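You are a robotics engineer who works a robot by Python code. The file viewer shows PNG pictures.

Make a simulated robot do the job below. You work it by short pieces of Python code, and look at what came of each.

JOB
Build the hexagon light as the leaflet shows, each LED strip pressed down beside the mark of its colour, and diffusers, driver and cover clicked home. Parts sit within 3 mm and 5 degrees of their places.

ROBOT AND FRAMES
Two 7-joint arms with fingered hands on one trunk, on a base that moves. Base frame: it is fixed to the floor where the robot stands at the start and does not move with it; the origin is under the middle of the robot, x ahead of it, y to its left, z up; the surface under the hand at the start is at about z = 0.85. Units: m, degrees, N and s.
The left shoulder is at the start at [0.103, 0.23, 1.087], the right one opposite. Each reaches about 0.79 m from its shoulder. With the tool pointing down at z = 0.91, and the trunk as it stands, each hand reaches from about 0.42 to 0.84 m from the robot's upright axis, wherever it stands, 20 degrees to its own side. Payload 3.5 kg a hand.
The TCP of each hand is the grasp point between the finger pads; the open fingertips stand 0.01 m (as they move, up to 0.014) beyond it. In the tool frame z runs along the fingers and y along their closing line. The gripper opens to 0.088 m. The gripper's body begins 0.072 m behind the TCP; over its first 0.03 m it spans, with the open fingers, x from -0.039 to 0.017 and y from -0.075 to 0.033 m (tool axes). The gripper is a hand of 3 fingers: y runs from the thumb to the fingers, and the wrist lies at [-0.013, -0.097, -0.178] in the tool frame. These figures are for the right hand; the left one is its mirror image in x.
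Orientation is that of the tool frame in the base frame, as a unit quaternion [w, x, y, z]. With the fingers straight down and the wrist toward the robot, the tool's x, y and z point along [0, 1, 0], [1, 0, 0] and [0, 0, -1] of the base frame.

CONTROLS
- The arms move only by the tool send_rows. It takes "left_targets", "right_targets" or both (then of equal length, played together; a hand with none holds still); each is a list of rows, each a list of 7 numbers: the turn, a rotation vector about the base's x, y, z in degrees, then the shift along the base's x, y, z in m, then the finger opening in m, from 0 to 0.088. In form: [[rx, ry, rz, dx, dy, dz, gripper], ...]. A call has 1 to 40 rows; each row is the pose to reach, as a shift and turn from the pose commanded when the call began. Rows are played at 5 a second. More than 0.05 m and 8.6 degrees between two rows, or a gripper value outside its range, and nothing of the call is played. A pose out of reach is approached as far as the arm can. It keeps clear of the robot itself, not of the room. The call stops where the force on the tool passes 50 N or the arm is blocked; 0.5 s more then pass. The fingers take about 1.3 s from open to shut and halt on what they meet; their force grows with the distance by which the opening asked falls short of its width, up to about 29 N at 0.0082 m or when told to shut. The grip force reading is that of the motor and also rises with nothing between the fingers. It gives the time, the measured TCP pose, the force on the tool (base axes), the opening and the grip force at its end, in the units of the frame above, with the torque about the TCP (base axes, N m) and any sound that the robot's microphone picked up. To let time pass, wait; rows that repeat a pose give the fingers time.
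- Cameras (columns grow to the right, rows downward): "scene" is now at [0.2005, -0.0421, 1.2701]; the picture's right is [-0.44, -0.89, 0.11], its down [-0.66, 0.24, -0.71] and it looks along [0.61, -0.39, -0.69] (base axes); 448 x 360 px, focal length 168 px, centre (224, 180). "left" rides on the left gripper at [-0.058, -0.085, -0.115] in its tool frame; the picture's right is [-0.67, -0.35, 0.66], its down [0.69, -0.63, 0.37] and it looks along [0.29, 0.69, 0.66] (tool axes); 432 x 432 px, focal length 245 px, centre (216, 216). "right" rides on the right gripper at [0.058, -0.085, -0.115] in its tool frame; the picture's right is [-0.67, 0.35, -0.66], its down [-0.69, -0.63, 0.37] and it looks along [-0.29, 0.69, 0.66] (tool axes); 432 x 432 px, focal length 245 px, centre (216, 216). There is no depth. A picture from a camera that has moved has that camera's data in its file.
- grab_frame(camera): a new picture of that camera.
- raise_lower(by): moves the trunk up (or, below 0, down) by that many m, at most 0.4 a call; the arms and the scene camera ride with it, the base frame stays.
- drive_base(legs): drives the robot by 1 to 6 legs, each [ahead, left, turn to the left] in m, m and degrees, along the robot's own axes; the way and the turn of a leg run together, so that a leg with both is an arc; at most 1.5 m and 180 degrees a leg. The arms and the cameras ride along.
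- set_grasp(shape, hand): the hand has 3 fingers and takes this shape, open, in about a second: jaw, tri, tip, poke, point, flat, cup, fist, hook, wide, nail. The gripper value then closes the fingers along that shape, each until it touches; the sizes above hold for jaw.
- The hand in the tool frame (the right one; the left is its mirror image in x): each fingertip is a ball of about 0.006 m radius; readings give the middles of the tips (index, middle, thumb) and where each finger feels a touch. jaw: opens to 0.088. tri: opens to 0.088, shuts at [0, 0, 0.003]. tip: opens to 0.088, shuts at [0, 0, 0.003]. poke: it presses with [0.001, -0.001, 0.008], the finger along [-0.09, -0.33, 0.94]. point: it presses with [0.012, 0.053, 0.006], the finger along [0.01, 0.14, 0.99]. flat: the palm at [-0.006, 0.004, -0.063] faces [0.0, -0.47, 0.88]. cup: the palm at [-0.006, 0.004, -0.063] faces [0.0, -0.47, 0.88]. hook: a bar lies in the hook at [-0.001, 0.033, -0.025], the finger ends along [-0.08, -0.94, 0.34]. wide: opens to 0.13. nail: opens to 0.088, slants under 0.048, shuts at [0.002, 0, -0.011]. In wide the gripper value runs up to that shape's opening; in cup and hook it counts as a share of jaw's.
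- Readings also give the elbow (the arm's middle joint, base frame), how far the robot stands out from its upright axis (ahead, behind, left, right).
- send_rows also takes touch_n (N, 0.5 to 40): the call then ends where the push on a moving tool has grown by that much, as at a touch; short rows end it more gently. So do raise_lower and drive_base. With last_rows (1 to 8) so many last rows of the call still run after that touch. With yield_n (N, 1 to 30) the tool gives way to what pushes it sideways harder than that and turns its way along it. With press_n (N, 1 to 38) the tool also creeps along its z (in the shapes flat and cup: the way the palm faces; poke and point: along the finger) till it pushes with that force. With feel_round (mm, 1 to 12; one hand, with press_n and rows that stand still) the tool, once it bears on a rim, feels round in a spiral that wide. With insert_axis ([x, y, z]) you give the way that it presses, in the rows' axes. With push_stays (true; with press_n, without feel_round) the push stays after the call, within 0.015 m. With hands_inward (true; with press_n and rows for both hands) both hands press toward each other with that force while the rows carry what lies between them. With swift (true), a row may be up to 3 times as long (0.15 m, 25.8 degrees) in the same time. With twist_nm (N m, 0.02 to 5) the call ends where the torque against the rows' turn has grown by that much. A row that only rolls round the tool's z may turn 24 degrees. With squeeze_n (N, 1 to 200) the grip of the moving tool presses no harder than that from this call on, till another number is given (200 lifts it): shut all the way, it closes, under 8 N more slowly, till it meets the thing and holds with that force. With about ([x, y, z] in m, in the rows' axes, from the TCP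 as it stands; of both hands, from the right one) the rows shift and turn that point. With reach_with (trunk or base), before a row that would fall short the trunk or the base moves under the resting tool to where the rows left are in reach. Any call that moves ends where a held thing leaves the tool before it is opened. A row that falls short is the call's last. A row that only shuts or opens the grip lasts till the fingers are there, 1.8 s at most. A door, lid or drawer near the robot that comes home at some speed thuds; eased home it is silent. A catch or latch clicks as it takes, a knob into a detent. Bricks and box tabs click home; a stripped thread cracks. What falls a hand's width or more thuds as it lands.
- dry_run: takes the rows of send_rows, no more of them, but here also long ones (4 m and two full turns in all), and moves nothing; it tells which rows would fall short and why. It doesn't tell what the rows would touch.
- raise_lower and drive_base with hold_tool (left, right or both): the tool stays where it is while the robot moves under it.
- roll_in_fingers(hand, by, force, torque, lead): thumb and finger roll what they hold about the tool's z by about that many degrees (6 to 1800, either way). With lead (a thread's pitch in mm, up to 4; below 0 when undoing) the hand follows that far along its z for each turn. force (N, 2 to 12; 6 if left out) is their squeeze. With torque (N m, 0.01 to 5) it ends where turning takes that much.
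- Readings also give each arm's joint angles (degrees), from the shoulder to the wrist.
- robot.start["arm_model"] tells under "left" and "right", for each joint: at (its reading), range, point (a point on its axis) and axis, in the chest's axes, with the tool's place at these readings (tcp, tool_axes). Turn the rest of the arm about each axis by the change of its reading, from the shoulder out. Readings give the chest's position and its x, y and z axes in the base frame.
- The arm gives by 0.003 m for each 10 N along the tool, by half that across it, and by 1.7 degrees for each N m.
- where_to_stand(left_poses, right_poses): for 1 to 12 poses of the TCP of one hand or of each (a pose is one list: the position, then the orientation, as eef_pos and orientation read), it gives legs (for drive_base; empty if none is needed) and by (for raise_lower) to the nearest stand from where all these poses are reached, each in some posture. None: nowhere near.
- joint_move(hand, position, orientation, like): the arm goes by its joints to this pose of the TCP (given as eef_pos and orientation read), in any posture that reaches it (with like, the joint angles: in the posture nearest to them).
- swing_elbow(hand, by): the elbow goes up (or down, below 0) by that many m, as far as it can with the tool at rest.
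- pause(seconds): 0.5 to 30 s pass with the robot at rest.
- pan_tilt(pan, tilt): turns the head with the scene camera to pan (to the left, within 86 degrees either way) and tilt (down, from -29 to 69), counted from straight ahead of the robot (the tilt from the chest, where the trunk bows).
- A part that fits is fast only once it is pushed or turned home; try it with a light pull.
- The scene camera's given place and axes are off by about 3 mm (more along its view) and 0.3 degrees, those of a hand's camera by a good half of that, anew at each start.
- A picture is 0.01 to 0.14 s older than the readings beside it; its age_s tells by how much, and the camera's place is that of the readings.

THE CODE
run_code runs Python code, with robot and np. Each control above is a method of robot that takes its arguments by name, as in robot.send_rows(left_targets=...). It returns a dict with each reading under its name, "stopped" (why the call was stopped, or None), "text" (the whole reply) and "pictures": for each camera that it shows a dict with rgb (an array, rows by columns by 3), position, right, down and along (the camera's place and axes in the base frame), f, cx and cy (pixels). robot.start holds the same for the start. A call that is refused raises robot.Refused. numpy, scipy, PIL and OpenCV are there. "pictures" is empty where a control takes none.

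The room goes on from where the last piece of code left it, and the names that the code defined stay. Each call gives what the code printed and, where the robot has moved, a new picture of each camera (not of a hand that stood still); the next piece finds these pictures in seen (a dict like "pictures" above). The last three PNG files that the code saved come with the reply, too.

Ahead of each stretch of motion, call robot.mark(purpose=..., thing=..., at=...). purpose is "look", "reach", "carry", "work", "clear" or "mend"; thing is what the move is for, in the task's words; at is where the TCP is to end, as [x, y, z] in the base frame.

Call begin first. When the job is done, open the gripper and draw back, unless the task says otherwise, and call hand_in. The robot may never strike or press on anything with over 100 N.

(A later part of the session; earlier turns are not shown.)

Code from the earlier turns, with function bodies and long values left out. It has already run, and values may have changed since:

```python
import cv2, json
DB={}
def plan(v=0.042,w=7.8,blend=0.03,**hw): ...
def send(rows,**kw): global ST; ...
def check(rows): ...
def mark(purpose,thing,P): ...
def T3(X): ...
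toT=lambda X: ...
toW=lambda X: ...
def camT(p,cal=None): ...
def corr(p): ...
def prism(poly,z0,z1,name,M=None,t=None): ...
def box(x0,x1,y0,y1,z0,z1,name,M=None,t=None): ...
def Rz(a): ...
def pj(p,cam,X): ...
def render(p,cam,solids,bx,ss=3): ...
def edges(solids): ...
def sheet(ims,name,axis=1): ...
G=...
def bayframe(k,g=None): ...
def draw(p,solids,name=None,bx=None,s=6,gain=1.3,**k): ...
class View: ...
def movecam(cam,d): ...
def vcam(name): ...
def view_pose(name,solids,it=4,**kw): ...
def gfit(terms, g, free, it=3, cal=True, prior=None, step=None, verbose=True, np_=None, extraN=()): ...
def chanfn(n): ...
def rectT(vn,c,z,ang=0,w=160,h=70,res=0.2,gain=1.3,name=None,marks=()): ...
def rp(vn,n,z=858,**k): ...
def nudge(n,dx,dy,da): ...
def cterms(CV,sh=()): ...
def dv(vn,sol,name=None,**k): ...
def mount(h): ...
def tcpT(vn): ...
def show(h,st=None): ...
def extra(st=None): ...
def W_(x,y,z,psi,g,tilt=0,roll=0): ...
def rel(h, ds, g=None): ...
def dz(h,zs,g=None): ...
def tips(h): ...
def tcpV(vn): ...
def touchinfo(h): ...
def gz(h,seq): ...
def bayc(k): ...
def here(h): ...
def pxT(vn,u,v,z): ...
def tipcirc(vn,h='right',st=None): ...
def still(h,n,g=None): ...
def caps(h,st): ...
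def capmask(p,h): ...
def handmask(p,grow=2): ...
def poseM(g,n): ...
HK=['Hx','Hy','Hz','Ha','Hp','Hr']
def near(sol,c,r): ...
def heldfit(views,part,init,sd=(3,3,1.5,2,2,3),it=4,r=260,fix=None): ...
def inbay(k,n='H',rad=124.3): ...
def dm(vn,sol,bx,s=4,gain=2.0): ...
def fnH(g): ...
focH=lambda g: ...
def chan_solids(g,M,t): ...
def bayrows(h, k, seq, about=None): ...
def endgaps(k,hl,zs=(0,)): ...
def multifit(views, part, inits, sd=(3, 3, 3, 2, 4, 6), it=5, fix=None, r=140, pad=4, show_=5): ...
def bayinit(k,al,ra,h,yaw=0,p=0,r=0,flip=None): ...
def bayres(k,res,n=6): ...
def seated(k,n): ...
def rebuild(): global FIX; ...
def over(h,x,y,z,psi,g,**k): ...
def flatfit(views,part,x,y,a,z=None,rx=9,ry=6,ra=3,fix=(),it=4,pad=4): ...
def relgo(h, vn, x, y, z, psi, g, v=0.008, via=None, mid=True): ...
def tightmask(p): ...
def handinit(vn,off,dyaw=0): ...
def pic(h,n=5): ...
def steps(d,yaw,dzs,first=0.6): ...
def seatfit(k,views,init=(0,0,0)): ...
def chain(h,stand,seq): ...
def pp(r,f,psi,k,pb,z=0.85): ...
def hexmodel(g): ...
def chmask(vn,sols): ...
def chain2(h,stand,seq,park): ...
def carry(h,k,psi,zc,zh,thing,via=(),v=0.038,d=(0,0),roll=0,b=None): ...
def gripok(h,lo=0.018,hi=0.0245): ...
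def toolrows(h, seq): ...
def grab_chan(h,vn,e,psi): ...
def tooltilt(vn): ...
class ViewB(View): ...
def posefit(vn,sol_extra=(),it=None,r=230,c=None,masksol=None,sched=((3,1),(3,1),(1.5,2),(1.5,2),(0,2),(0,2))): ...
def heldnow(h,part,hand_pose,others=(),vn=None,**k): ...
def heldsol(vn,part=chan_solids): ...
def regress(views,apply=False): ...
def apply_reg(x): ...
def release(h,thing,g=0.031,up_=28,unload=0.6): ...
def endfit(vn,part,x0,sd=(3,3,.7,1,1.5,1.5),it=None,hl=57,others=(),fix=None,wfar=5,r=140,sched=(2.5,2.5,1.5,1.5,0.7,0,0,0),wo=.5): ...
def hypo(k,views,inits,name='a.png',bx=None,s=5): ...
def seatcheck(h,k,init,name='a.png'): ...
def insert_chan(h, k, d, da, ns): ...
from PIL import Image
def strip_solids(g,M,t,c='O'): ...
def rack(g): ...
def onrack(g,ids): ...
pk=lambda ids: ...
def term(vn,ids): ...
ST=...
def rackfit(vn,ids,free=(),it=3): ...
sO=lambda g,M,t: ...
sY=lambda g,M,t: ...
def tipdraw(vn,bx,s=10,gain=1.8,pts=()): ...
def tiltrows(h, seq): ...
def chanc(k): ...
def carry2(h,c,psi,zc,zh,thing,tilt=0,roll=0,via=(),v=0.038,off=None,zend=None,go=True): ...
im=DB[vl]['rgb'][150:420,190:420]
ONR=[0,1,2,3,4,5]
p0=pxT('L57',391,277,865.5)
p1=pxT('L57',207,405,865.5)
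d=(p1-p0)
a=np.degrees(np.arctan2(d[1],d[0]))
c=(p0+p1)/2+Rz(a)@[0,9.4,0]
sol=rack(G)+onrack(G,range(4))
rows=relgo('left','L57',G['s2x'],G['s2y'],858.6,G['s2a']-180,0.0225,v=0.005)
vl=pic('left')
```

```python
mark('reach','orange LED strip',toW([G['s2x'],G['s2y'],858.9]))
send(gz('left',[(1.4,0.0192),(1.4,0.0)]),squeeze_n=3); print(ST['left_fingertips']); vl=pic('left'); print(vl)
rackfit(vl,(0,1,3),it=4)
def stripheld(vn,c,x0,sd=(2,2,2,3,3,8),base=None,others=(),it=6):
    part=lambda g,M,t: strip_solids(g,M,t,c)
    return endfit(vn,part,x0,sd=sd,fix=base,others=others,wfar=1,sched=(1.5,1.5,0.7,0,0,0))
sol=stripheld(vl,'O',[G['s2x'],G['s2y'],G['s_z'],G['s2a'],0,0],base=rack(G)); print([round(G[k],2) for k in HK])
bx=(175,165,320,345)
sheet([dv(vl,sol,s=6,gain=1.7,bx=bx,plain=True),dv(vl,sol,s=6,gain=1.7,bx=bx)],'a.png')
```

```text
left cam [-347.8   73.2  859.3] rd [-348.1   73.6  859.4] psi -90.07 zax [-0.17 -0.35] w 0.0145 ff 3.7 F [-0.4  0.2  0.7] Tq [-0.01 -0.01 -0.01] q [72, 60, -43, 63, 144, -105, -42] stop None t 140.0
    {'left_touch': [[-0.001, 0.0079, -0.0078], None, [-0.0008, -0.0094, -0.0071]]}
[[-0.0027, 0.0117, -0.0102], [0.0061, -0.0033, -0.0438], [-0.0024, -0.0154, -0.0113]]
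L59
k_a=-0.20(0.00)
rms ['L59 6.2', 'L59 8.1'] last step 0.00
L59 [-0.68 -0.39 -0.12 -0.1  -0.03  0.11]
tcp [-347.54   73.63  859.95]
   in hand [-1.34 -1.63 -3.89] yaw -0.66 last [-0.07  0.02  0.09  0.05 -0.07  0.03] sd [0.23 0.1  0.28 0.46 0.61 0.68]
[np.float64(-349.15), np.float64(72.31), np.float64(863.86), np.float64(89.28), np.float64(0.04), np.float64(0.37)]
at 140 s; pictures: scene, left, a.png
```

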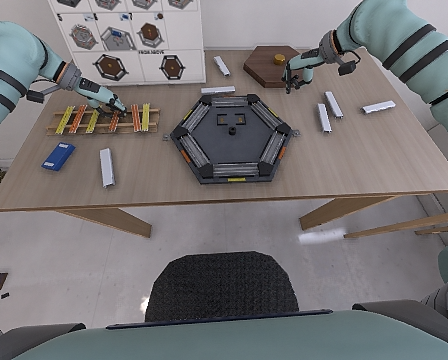

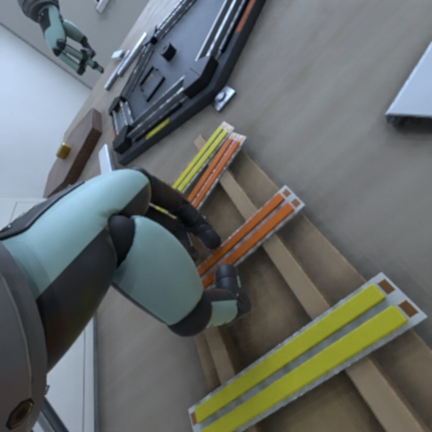

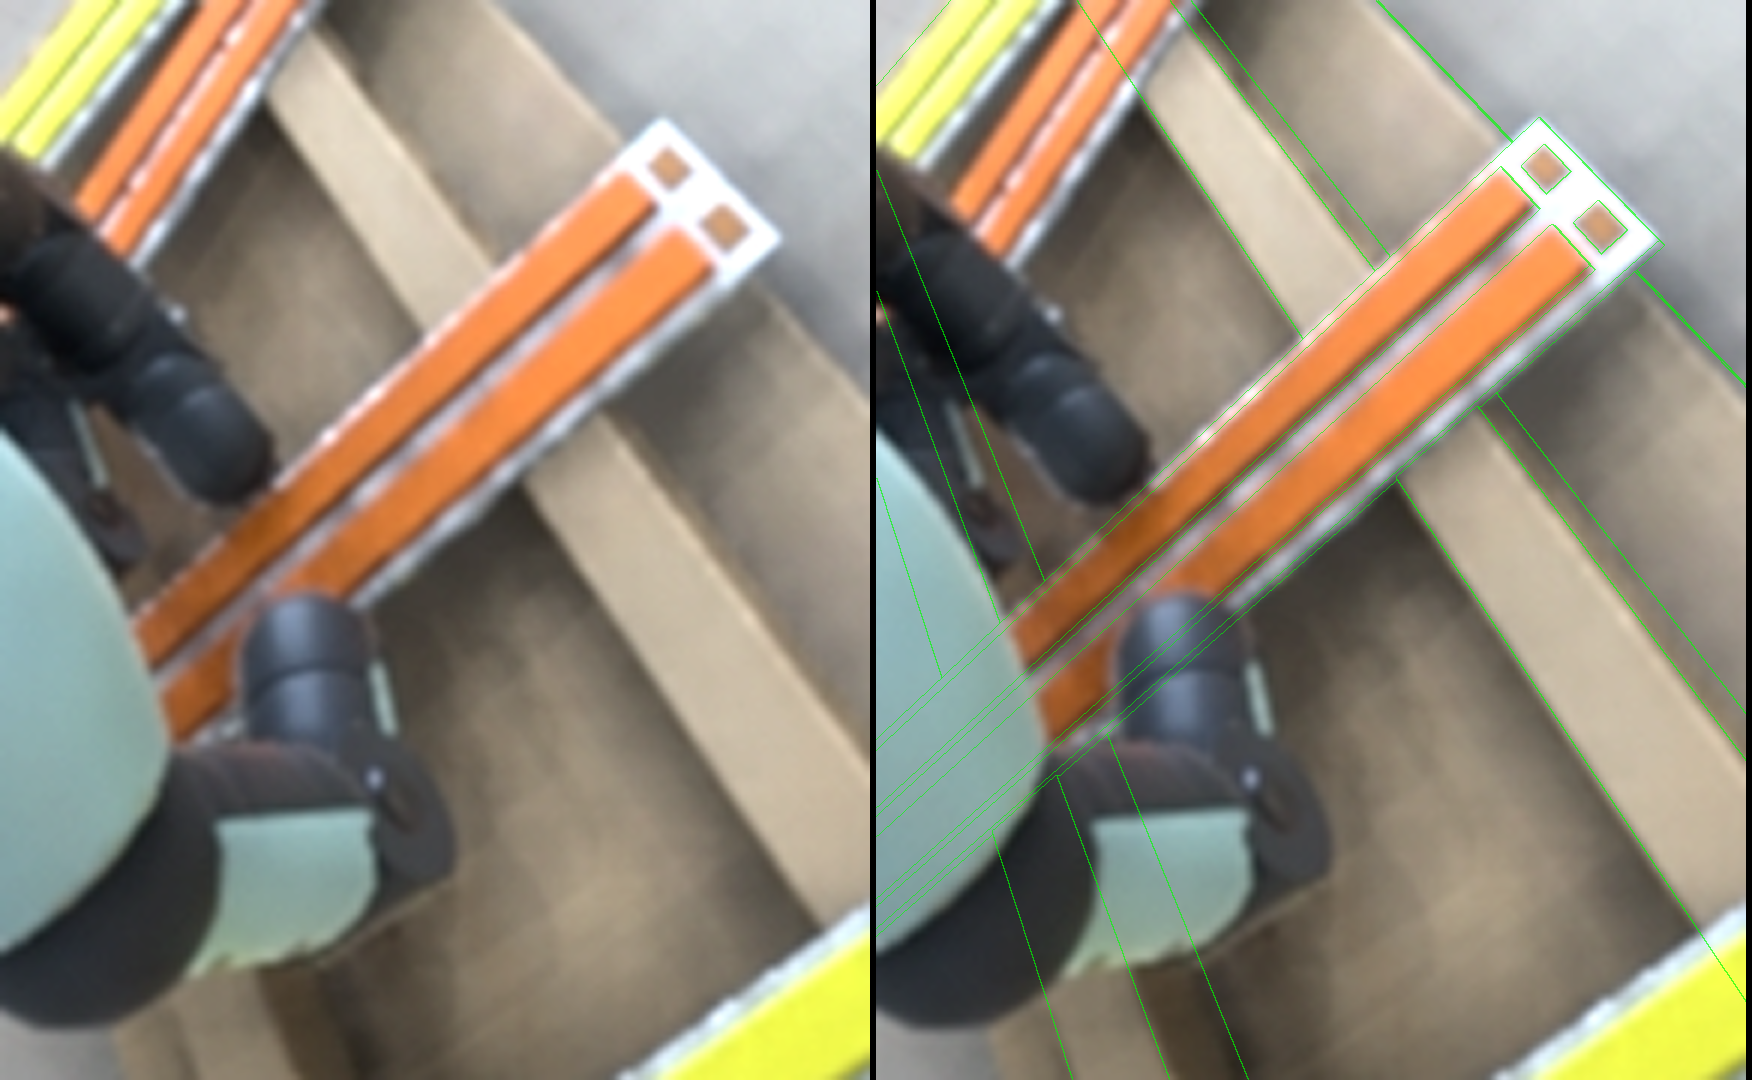

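```python
c,a=chanc(0); mark('carry','orange LED strip',toW([c[0],c[1],868]))
send(gz('left',[(2,0),(4,0),(4,0),(4,0),(4,0),(4,0)])); print(ST['left_fingertips']); vl=pic('left'); print(vl)
rackfit(vl,(0,1,3),it=3)
P,R=tcpV(vl); x=P+R@[-1.34,-1.6,-4.4]
sol=stripheld(vl,'O',[*x,G['s2a']-.5,0,0],base=rack(G)); print([round(float(G[k]),2) for k in HK])
sheet([dv(vl,sol,s=6,gain=1.7,bx=bx,plain=True),dv(vl,sol,s=6,gain=1.7,bx=bx)],'a.png')
```

```text
left cam [-347.7   73.6  864. ] rd [-348.1   72.9  863.1] psi -90.02 zax [-0.15 -0.26] w 0.0144 ff 3.3 F [ 0.  -0.5 -0.6] Tq [0.01 0.   0.  ] q [72, 61, -43, 63, 144, -105, -42] stop None t 141.3
    {'left_mean force': [0.04, -0.06, 0.01], 'left_touch': [[0.0009, 0.0084, -0.0065], None, [0.0006, -0.0108, -0.006]], 'right_mean force': [-0.15, 0.14, 0.23]}
[[-0.0018, 0.0123, -0.0113], [0.007, -0.0031, -0.0446], [-0.0024, -0.0154, -0.0113]]
L60
k_a=-0.20(0.00)
rms ['L60 6.0', 'L60 8.0'] last step 0.00
L60 [-0.17 -0.61  0.23 -0.06  0.04  0.08]
tcp [-347.28   73.41  864.09]
   in hand [-1.99 -1.07 -4.58] yaw -3.42 last [-0.12  0.    0.12 -0.26  0.35  0.14] sd [0.58 0.35 0.71 0.6  0.86 1.79]
[-348.33, 71.43, 868.69, 86.53, -0.7, 13.61]
at 141 s; pictures: scene, left, a.png
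```

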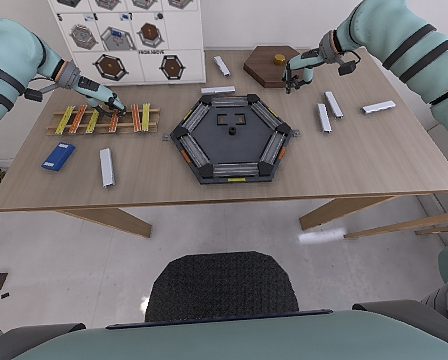

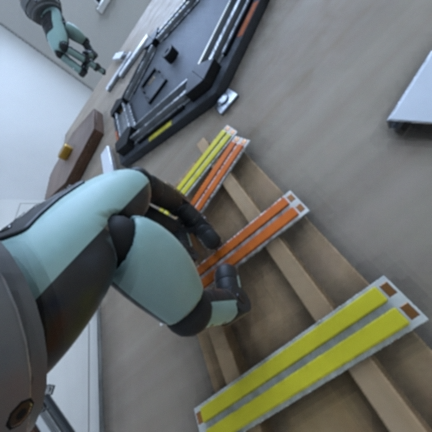

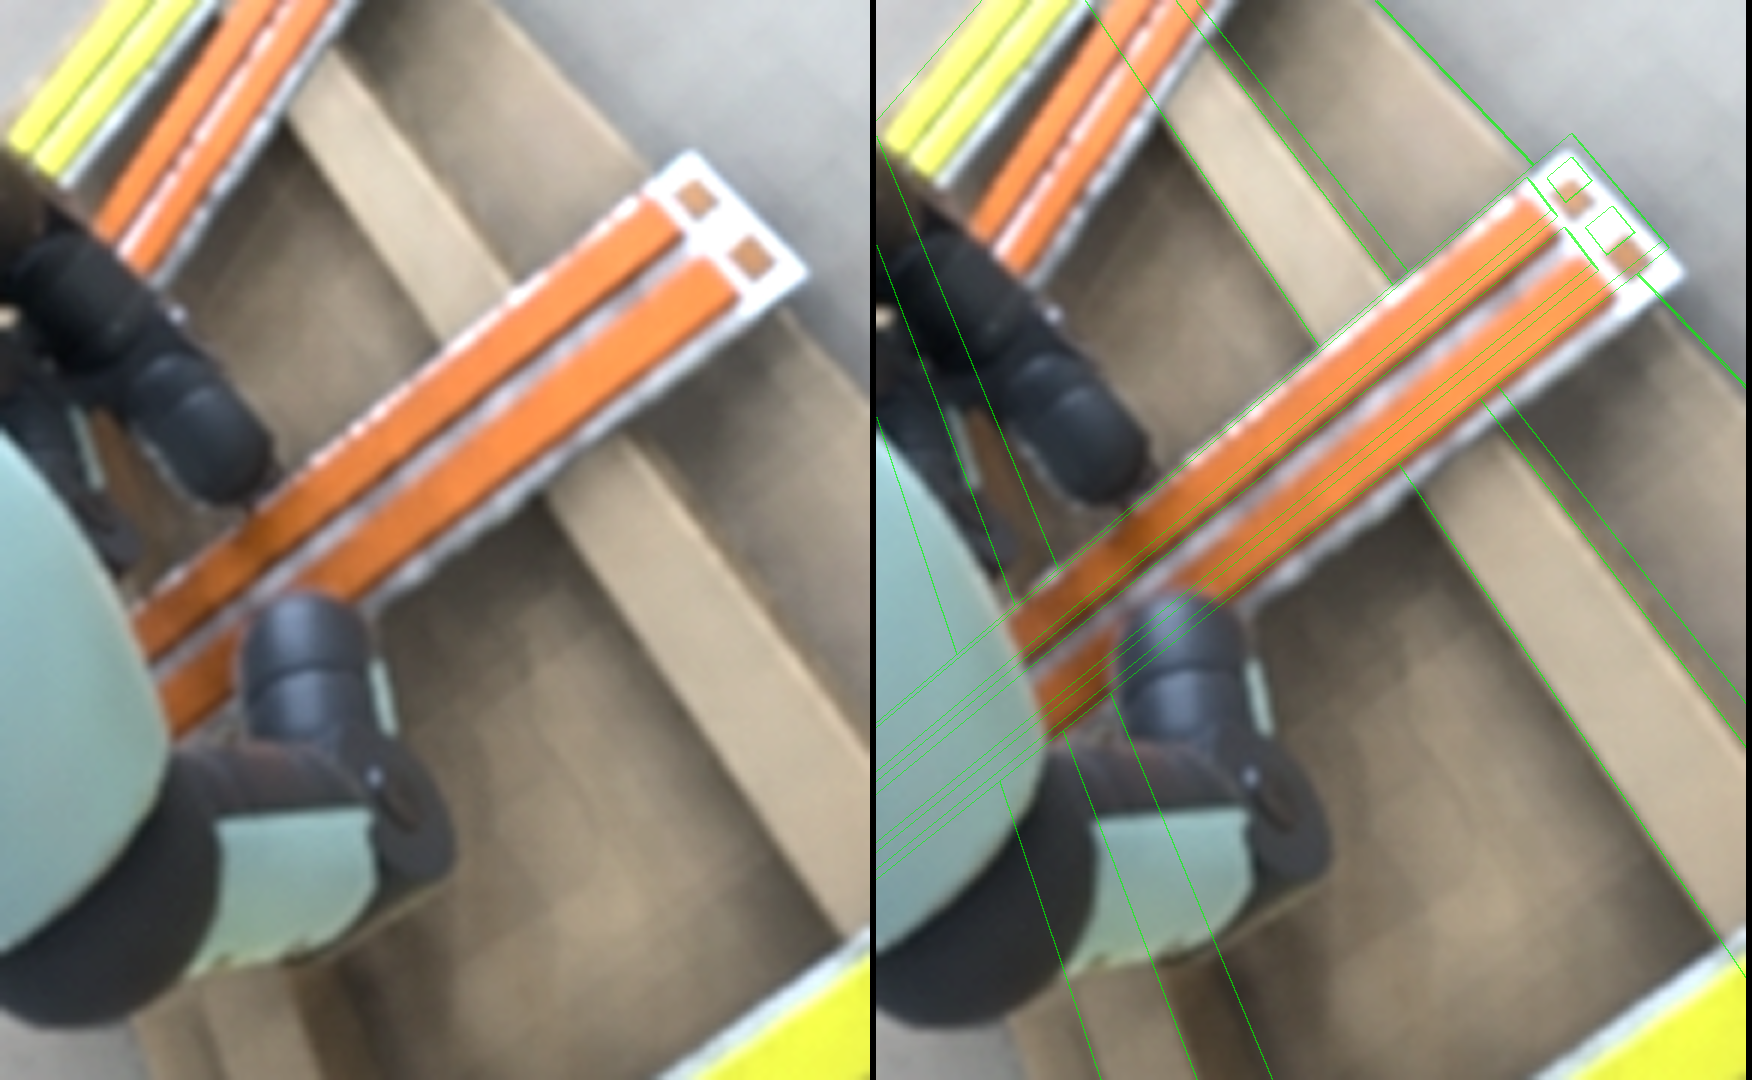

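```python
def padpix(vn,seed,r=12):
    # centres of the two copper pads near the seed pixel
    im=DB[vn]['rgb'].astype(float); u,v=int(seed[0]),int(seed[1]); s=im[v-r:v+r+1,u-r:u+r+1]; return s
from scipy.optimize import least_squares
def endinit(vn,q1,q2,hand_off,sgn=-1,yaw=0):
    # pitch and yaw from the pixels of the near end's corners, the middle kept in the pinch
    p=DB[vn]; cam=vcam(vn); P,R=tcpV(vn); x0=handinit(vn,hand_off,yaw)
    def res(e):
        gg=dict(zip(HK,e)); M,t=poseM(gg,'H'); s=1 if np.linalg.norm(M@[56,0,0]+t-cam[0])<np.linalg.norm(M@[-56,0,0]+t-cam[0]) else -1
        q=pj(p,cam,np.array([M@[s*G['s_hl'],y*G['s_hw'],1]+t for y in (1,-1)]))[0]
        if q[0,1]>q[1,1]: q=q[::-1]
        return np.r_[(q-np.array([q1,q2])).ravel()/.3,(e-x0)/[1,1,1,5,8,3]]
    return least_squares(res,x0).x
x0=endinit('L60',(175+693/6,165+148/6),(175+810/6,165+272/6),(-1.34,-1.6,-3.9)); print(x0.round(2))
for pp_ in (0,):
    sol=stripheld('L60','O',x0,base=rack(G),sd=(1.5,1.5,1.5,4,6,4)); print([round(float(G[k]),2) for k in HK])
sheet([dv('L60',sol,s=6,gain=1.7,bx=bx)],'a.png')
```

```text
[-348.87   72.16  867.93  -91.5     5.19   -0.94]
   in hand [-1.15 -2.29 -4.1 ] yaw -0.87 last [ 0.15  0.01 -0.2  -0.03 -0.03  0.07] sd [0.43 0.1  0.56 0.53 0.72 0.8 ]
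[-349.55, 72.28, 868.2, -90.92, 5.48, -0.76]
at 141 s; pictures: a.png
```

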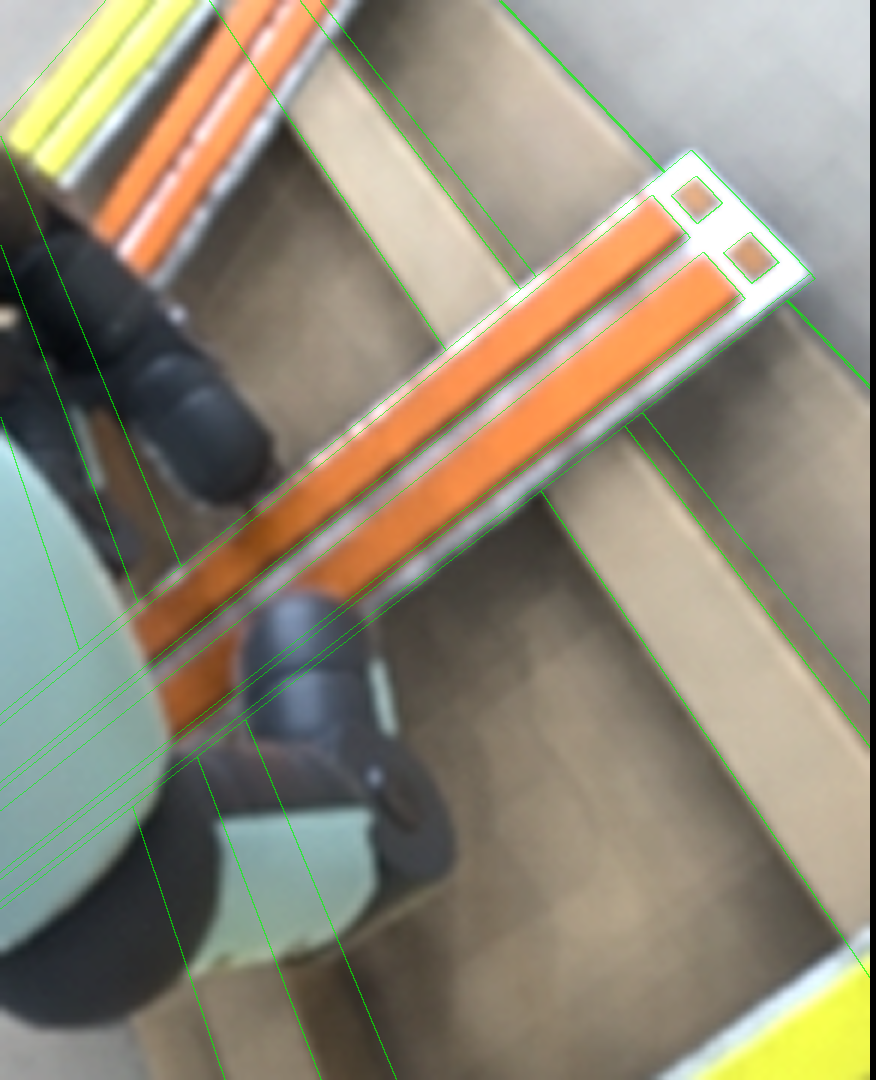

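```python
def findend(vn,c,hand_off,roi=None):
    # search pitch and yaw of the held strip by its colour bars
    p=DB[vn]; cam=vcam(vn); im=p['rgb'].astype(float); hm=handmask(p)
    R_,G_,B_=im[...,0],im[...,1],im[...,2]; s=R_+G_+B_+30
    col=np.clip(((R_-B_)/s-0.12)/0.12,0,1) if c=='O' else np.clip(((G_-B_)/s-0.08)/0.1,0,1)
    col=cv2.GaussianBlur(col.astype(np.float32),(0,0),0.7)
    xs=np.arange(-50,50.1,2.); best=[]
    inn=np.array([[x,y,2.1] for x in xs for y in (-5.5,-3.3,3.3,5.5)]); out=np.array([[x,y,1.3] for x in xs for y in (-9.5,0,9.5)]+[[s_*57,y,1] for s_ in (1,-1) for y in (-6,-3,3,6)]*6)
    def val(X):
        q=pj(p,cam,X)[0]; u=np.clip(q[:,0].astype(int),0,431); v=np.clip(q[:,1].astype(int),0,431); ok=~hm[v,u]; return (col[v,u]*ok).sum()/max(ok.sum(),1)
    for dx in (-3,0,3):
      for dy in (-1,0,1):
        x0=np.array(handinit(vn,np.array(hand_off)+[dx,dy,0],0))
        for yw in np.arange(-6,6.1,2):
            for pt in np.arange(-30,30.1,1):
                e=x0+[0,0,0,yw,pt,0]; M,t=poseM(dict(zip(HK,e)),'H'); best.append((val(inn@M.T+t)-val(out@M.T+t)-0.004*abs(yw)-.002*abs(dx),e))
    best.sort(key=lambda b:-b[0]); print('search',round(best[0][0],2),best[0][1].round(1)); return best[0][1]
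send(gz('left',[(4,0),(10,0),(14,0)])); print(ST['left_fingertips']); vl=pic('left'); print(vl)
rackfit(vl,(0,1,3),it=3)
x0=findend(vl,'O',(-1.2,-1.9,-4.0))
sol=stripheld(vl,'O',x0,base=rack(G),sd=(1.5,1.5,1.5,4,6,4)); print([round(float(G[k]),2) for k in HK])
sheet([dv(vl,sol,s=6,gain=1.7,bx=bx,plain=True),dv(vl,sol,s=6,gain=1.7,bx=bx)],'a.png')
```

```text
left cam [-348.4   72.8  877.2] rd [-349.    72.5  879.2] psi -89.97 zax [-0.2  -0.26] w 0.0144 ff 2.8 F [-0.1  0.8 -0.3] Tq [0.01 0.02 0.01] q [74, 61, -43, 63, 146, -107, -40] stop None t 142.3
    {'left_touch': [[0.0015, 0.0079, -0.0056], None, [0.0012, -0.0097, -0.0058]]}
[[-0.0018, 0.0123, -0.0113], [0.007, -0.0031, -0.0446], [-0.0024, -0.0154, -0.0113]]
L61
k_a=-0.20(0.00)
rms ['L61 7.4', 'L61 8.3'] last step 0.00
L61 [-1.18  0.23  0.17  0.07 -0.04  0.07]
tcp [-347.8    73.76  877.93]
search 0.98 [-349.7   72.6  881.9  -90.1    8.     0. ]
   in hand [-1.17 -2.41 -4.3 ] yaw -0.43 last [ 0.01  0.01 -0.02  0.06  0.08  0.01] sd [0.46 0.11 0.6  0.5  0.68 0.93]
[-350.2, 72.61, 882.24, -90.49, 6.38, -0.66]
at 142 s; pictures: scene, left, a.png
```

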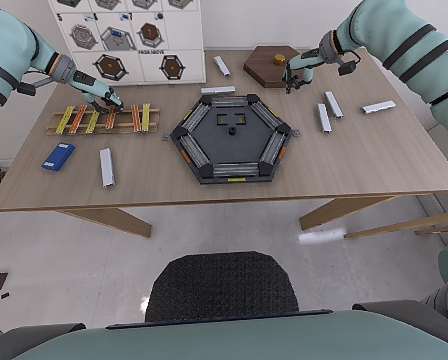

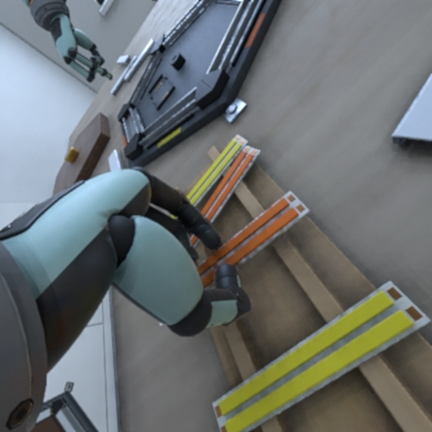

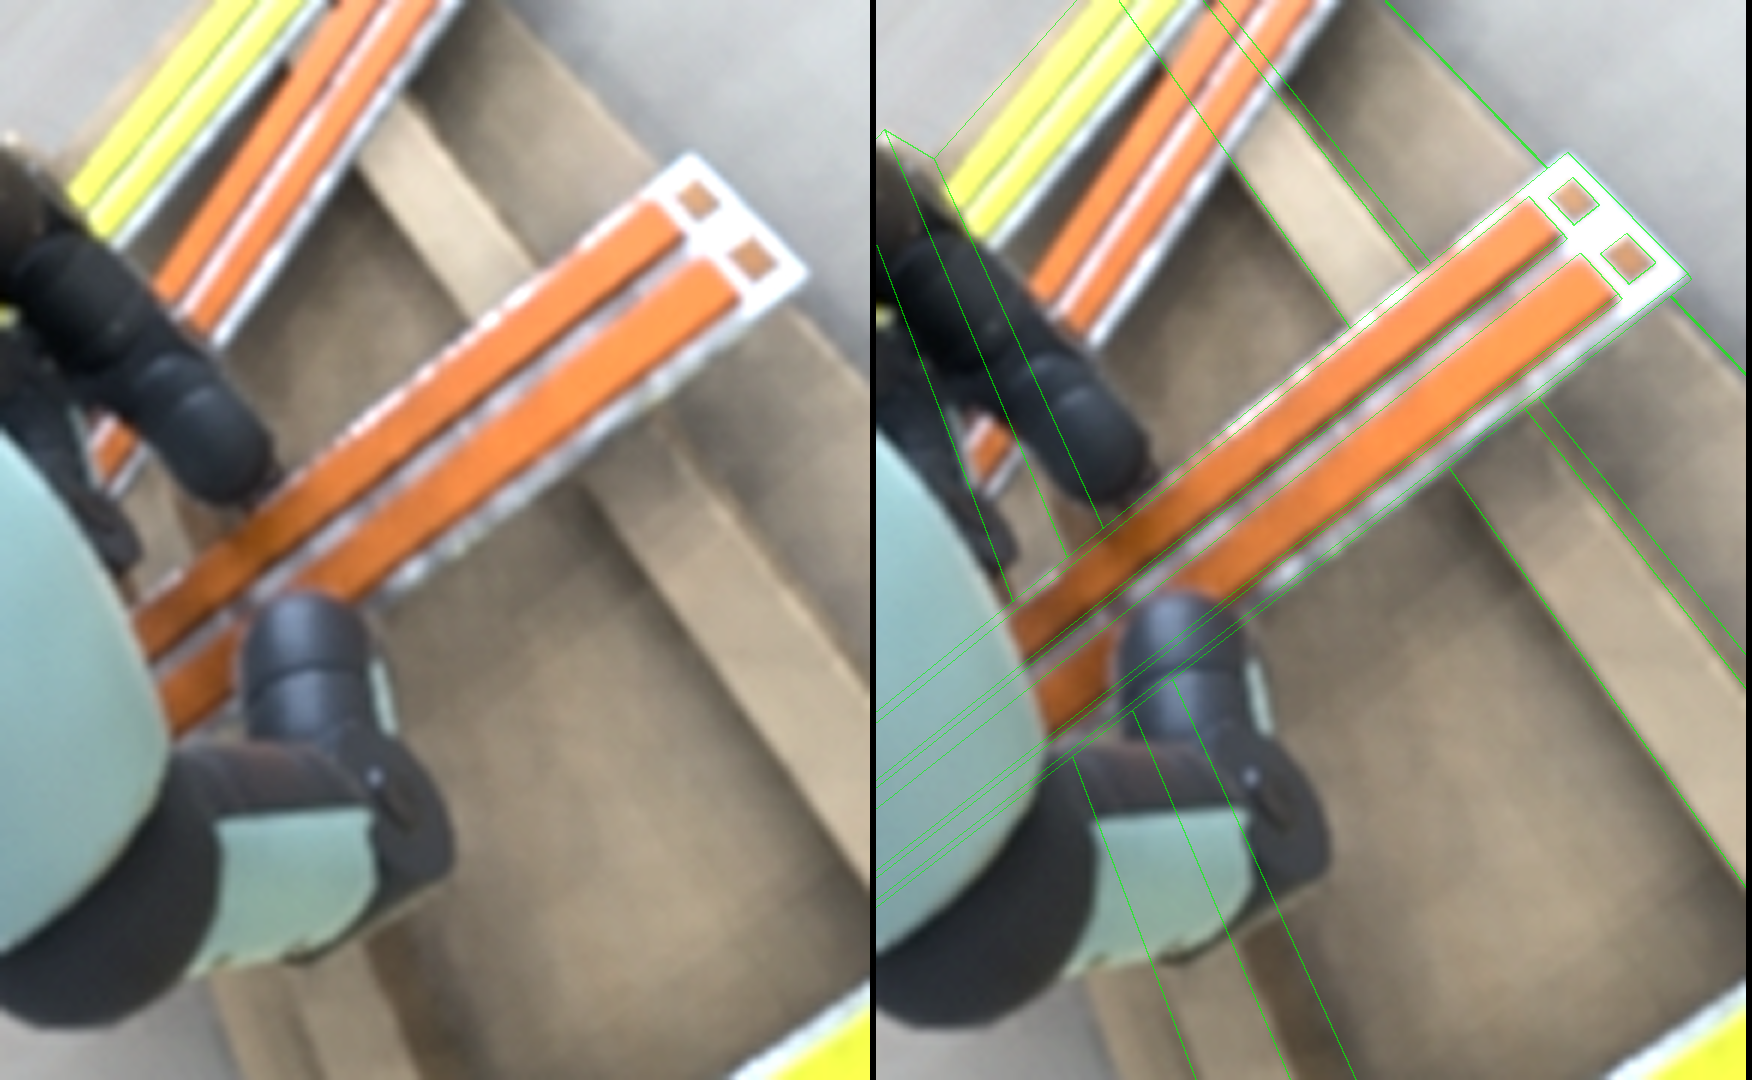

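```python
SOFF=np.array([-1.2,-2.3,-4.2]); ONR.remove(2)
c,a=chanc(0)
ok=carry2('left',c,a+0.7,896,883,'orange LED strip',tilt=8,roll=2,off=SOFF,v=0.034,zend=868)
print(ST['left_fingertips'])
```

```text
18 rows; every row is in reach
left cam [-139.5  105.8  897.4] rd [-140.5  105.7  897.5] psi -36.09 zax [-2.75 -4.58] w 0.0012 ff 0.0 F [-0.3 -0.1 -0.3] Tq [-0.01 -0.02  0.02] q [91, 49, -63, 84, 98, -77, 41] stop stopped in row 12 (left hand): the held thing left the tool; the commanded pose is now the measured one t 145.0
    {'stopped in row 12 (left hand)': 'the held thing left the tool; the commanded pose is now the measured one'}
[[-0.0032, 0.0049, -0.0105], [0.0069, -0.0051, -0.0398], [-0.0019, -0.0087, -0.011]]
at 145 s; pictures: scene, left
```

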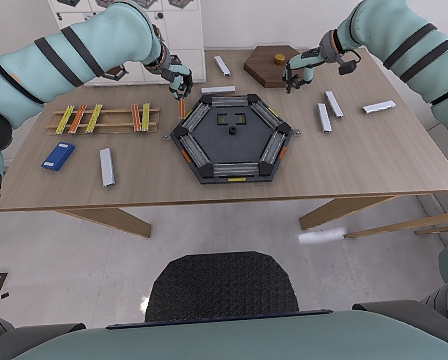

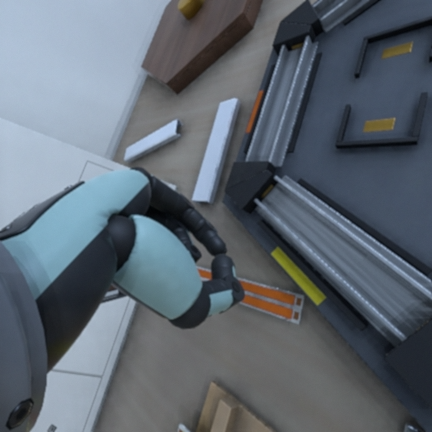

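```python
vl=pic('left'); vr=pic('right'); print(vl,vr)
for k in DB:
    st=DB[k]['st']; h=DB[k]['cam']
    if h!='scene': print(k,st[h+'_shape'],st[h+'_width'],st.get(h+'_finger_force'),(np.array(st[h+'_fingertips'])*1000).round(1)[[0,2]].tolist(),[None if t is None else (np.array(t)*1000).round(1).tolist() for t in st.get(h+'_touch',[])])
```

```text
L62 R63
L0 jaw 0.0876 0.1 [[-4.7, 48.9, 2.0], [0.4, -50.4, 1.4]] []
R0 jaw 0.0877 0.1 [[5.0, 49.0, 2.2], [-0.2, -49.9, 0.2]] []
L2 jaw 0.0876 0.0 [[-4.7, 48.9, 2.0], [0.4, -50.4, 1.4]] []
R2 jaw 0.0878 0.0 [[5.0, 49.0, 2.2], [-0.2, -49.9, 0.2]] []
R3 jaw 0.0516 0.1 [[4.9, 32.1, 2.9], [-0.6, -31.6, 2.4]] []
L3 jaw 0.0515 0.2 [[-5.2, 32.4, 3.4], [0.3, -33.7, 1.6]] []
R4 jaw 0.0376 0.0 [[5.1, 23.6, 3.3], [-0.1, -24.9, 2.0]] []
R5 jaw 0.0385 0.1 [[5.6, 24.5, 3.2], [0.1, -26.2, 2.1]] []
R6 jaw 0.0208 8.0 [[4.7, 14.7, 2.7], [0.1, -17.9, 2.3]] [[5.4, 11.1, 4.3], [-8.1, 10.5, 3.7], [0.0, -13.1, 2.6]]
R7 jaw 0.0045 0.0 [[4.9, 8.4, 3.2], [0.3, -9.1, 3.4]] []
L7 jaw 0.0515 0.0 [[-5.2, 32.4, 3.4], [0.3, -33.7, 1.6]] []
R8 nail 0.0415 0.0 [[1.6, 24.9, -11.1], [0.8, -28.0, -11.8]] []
L8 jaw 0.0515 0.0 [[-5.2, 32.4, 3.4], [0.3, -33.7, 1.6]] []
R9 nail 0.0424 0.0 [[0.6, 27.3, -11.7], [0.7, -27.9, -10.6]] []
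R10 nail 0.0205 5.3 [[1.8, 14.9, -10.6], [1.7, -18.6, -12.4]] [[1.6, 11.0, -7.6], None, [1.5, -12.2, -9.3]]
L10 jaw 0.0515 0.1 [[-5.2, 32.4, 3.4], [0.3, -33.7, 1.6]] []
R11 nail 0.0201 5.0 [[1.8, 14.9, -10.6], [2.3, -16.9, -12.3]] [[1.8, 11.2, -10.4], None, [1.0, -12.2, -11.1]]
R12 nail 0.0199 5.1 [[1.8, 14.9, -10.6], [2.3, -16.9, -12.3]] [[1.8, 10.3, -11.4], None, [1.8, -12.4, -10.7]]
L12 jaw 0.0515 0.0 [[-5.2, 32.4, 3.4], [0.3, -33.7, 1.6]] []
R13 nail 0.0203 4.8 [[1.8, 14.9, -10.6], [2.3, -16.9, -12.3]] [[1.7, 11.9, -10.2], None, [-0.5, -12.5, -8.7]]
L13 jaw 0.0515 0.1 [[-5.2, 32.4, 3.4], [0.3, -33.7, 1.6]] []
R14 nail 0.0205 5.2 [[1.8, 14.9, -10.6], [2.3, -16.9, -12.3]] [[0.6, 12.1, -9.5], None, [-0.1, -13.4, -10.1]]
L14 jaw 0.0515 0.0 [[-5.2, 32.4, 3.4], [0.3, -33.7, 1.6]] []
R15 nail 0.0195 5.3 [[3.1, 15.8, -11.1], [1.1, -17.7, -10.7]] [[1.0, 14.7, -7.7], None, [0.8, -12.8, -9.8]]
L15 jaw 0.0515 0.1 [[-5.2, 32.4, 3.4], [0.3, -33.7, 1.6]] []
R16 nail 0.0425 0.1 [[-0.1, 26.7, -10.8], [-0.1, -28.8, -10.6]] []
L16 jaw 0.0515 0.1 [[-5.2, 32.4, 3.4], [0.3, -33.7, 1.6]] []
R17 nail 0.0294 0.0 [[1.0, 20.3, -11.1], [1.6, -21.5, -11.2]] []
R18 nail 0.0229 5.0 [[1.9, 16.4, -10.1], [2.8, -17.8, -12.4]] [[3.5, 11.8, -8.6], None, [1.7, -14.5, -11.3]]
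R19 nail 0.0192 5.0 [[1.7, 14.8, -10.6], [0.7, -16.9, -12.1]] [[2.2, 11.5, -11.0], None, [1.3, -12.3, -11.4]]
L19 jaw 0.0515 0.1 [[-5.2, 32.4, 3.4], [0.3, -33.7, 1.6]] []
R21 nail 0.0198 4.9 [[1.7, 14.8, -10.6], [0.7, -16.9, -12.1]] [[2.6, 11.9, -10.8], None, [0.7, -11.1, -10.4]]
R22 nail 0.0195 4.4 [[1.7, 14.8, -10.6], [1.8, -16.3, -11.5]] [[1.5, 12.6, -10.9], None, [1.0, -11.9, -11.3]]
R23 nail 0.0195 5.4 [[1.7, 14.8, -10.6], [1.8, -16.3, -11.5]] [[0.3, 12.2, -9.9], None, [0.9, -12.0, -10.9]]
R24 nail 0.0198 5.4 [[1.7, 14.8, -10.6], [1.8, -16.3, -11.5]] [[1.0, 13.8, -9.7], None, [1.0, -12.3, -11.1]]
R25 nail 0.0323 0.0 [[0.3, 22.7, -10.0], [1.3, -22.6, -11.2]] []
R26 nail 0.0322 0.1 [[0.3, 22.7, -10.0], [0.9, -22.9, -12.2]] [None, None, [1.6, -17.8, -11.3]]
R27 nail 0.0318 0.0 [[0.3, 22.7, -10.0], [0.9, -22.3, -12.0]] []
R29 nail 0.0318 0.0 [[0.3, 22.7, -10.0], [0.9, -22.3, -12.0]] []
L30 jaw 0.0515 0.1 [[-5.2, 32.4, 3.4], [0.3, -33.7, 1.6]] []
R31 nail 0.0295 0.0 [[0.9, 21.3, -10.6], [1.0, -21.5, -12.1]] []
L32 nail 0.029 0.1 [[-1.3, 20.1, -10.0], [-1.6, -21.8, -10.9]] []
R33 nail 0.0198 5.0 [[2.5, 14.7, -10.8], [1.9, -16.6, -10.7]] [[1.8, 12.1, -11.9], None, [1.8, -11.5, -11.2]]
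R35 nail 0.0198 5.3 [[2.5, 14.7, -10.8], [1.9, -16.6, -10.7]] [[2.1, 11.7, -9.6], None, [2.5, -12.5, -11.3]]
R36 nail 0.0202 4.9 [[2.9, 15.6, -10.9], [3.1, -17.2, -12.9]] [[2.9, 14.9, -8.2], None, [1.6, -11.9, -11.3]]
R37 nail 0.0314 0.1 [[1.9, 21.7, -10.7], [1.0, -22.2, -10.4]] []
L38 nail 0.029 0.1 [[-1.3, 20.1, -10.0], [-1.6, -21.8, -10.9]] []
L39 nail 0.0193 4.9 [[-1.5, 15.3, -10.9], [-2.2, -16.2, -10.9]] [[-1.7, 11.6, -11.0], None, [-2.2, -12.3, -10.7]]
L40 nail 0.0193 5.3 [[-1.5, 15.3, -9.2], [-2.2, -16.2, -10.9]] [[-1.8, 11.2, -10.1], None, [-0.9, -13.0, -11.3]]
L41 nail 0.0193 4.7 [[-1.5, 15.3, -9.2], [-2.2, -16.2, -10.9]] [[-2.4, 11.5, -10.0], None, [-2.4, -12.4, -11.2]]
L42 nail 0.0303 0.0 [[-1.6, 21.1, -9.6], [-0.6, -22.4, -10.8]] []
R44 nail 0.0291 0.1 [[0.5, 19.0, -11.0], [0.9, -21.2, -11.4]] []
R45 nail 0.0205 5.6 [[1.4, 15.9, -11.4], [0.6, -16.8, -12.2]] [[1.7, 12.8, -11.6], None, [1.0, -12.4, -12.0]]
R46 nail 0.0205 4.9 [[1.4, 15.9, -11.4], [0.6, -16.8, -12.2]] [[1.8, 12.6, -10.4], None, [0.9, -12.0, -11.0]]
R47 nail 0.0205 4.4 [[1.4, 15.9, -11.4], [1.5, -17.4, -12.2]] [[1.7, 11.8, -9.4], None, [0.6, -12.2, -10.9]]
R48 nail 0.0306 0.1 [[1.1, 22.1, -10.1], [0.7, -22.1, -11.0]] []
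R49 nail 0.0298 0.0 [[1.2, 21.0, -9.9], [1.1, -20.8, -11.1]] []
R50 nail 0.0187 4.7 [[1.9, 15.3, -9.4], [2.5, -16.9, -10.8]] [[-0.7, 11.1, -6.1], None, [-1.1, -12.9, -5.3]]
R51 nail 0.006 0.1 [[2.8, 7.8, -10.2], [2.3, -9.5, -11.4]] []
R52 nail 0.0221 0.0 [[2.3, 17.2, -10.0], [1.8, -17.6, -12.2]] []
L53 nail 0.0292 0.0 [[-1.5, 19.3, -10.4], [-0.6, -22.4, -10.8]] []
L54 nail 0.0233 0.1 [[-1.5, 17.8, -9.6], [-0.9, -18.6, -10.7]] [None, None, [-0.5, -29.0, -8.3]]
L55 nail 0.0161 5.1 [[-1.1, 13.3, -11.0], [-2.5, -13.9, -12.0]] [[-1.6, 9.5, -11.3], None, [-2.4, -9.7, -10.6]]
L56 nail 0.0021 0.0 [[-2.8, 6.3, -9.5], [-1.6, -8.4, -10.8]] []
L57 nail 0.0253 0.2 [[-0.5, 19.1, -9.8], [-0.4, -19.2, -11.4]] []
L58 nail 0.0228 0.1 [[-2.5, 16.9, -10.4], [-1.3, -17.7, -10.5]] []
L59 nail 0.0145 3.7 [[-2.7, 11.7, -10.2], [-2.4, -15.4, -11.3]] [[-1.0, 7.9, -7.8], None, [-0.8, -9.4, -7.1]]
L60 nail 0.0144 3.3 [[-1.8, 12.3, -11.3], [-2.4, -15.4, -11.3]] [[0.9, 8.4, -6.5], None, [0.6, -10.8, -6.0]]
L61 nail 0.0144 2.8 [[-1.8, 12.3, -11.3], [-2.4, -15.4, -11.3]] [[1.5, 7.9, -5.6], None, [1.2, -9.7, -5.8]]
L62 nail 0.0012 0.0 [[-3.2, 4.9, -10.5], [-1.9, -8.7, -11.0]] []
R63 poke 0.0 0.0 [[1.5, 1.3, 3.1], [5.2, -2.2, -33.4]] []
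at 145 s; pictures: none, as the robot has not moved
```

```python
sheet([tipdraw('R6',(150,190,270,350),s=7,gain=2.6),tipdraw('R7',(150,190,270,350),s=7,gain=2.6)],'a.png')
def crop(vn,bx,s=16,gain=2.5,gam=0.7):
    im=DB[vn]['rgb'][bx[1]:bx[3],bx[0]:bx[2]].astype(float); im=np.clip(im*gain/255,0,1)**gam*255
    return cv2.resize(im.astype(np.uint8),None,fx=s,fy=s,interpolation=cv2.INTER_LANCZOS4)
sheet([sheet([crop(v,(198,220,238,275),s=12,gain=2) for v in ('L58','L55','L59')],None),sheet([crop(v,(198,220,238,275),s=12,gain=2) for v in ('L60','L61','L62')],None)],'b.png',axis=0)
sheet([crop('L54',(0,0,130,110),s=7,gain=1.3,gam=.8),crop('L38',(30,20,160,130),s=7,gain=1.3,gam=.8)],'c.png')
```

```text
at 145 s; pictures: a.png, b.png, c.png
```

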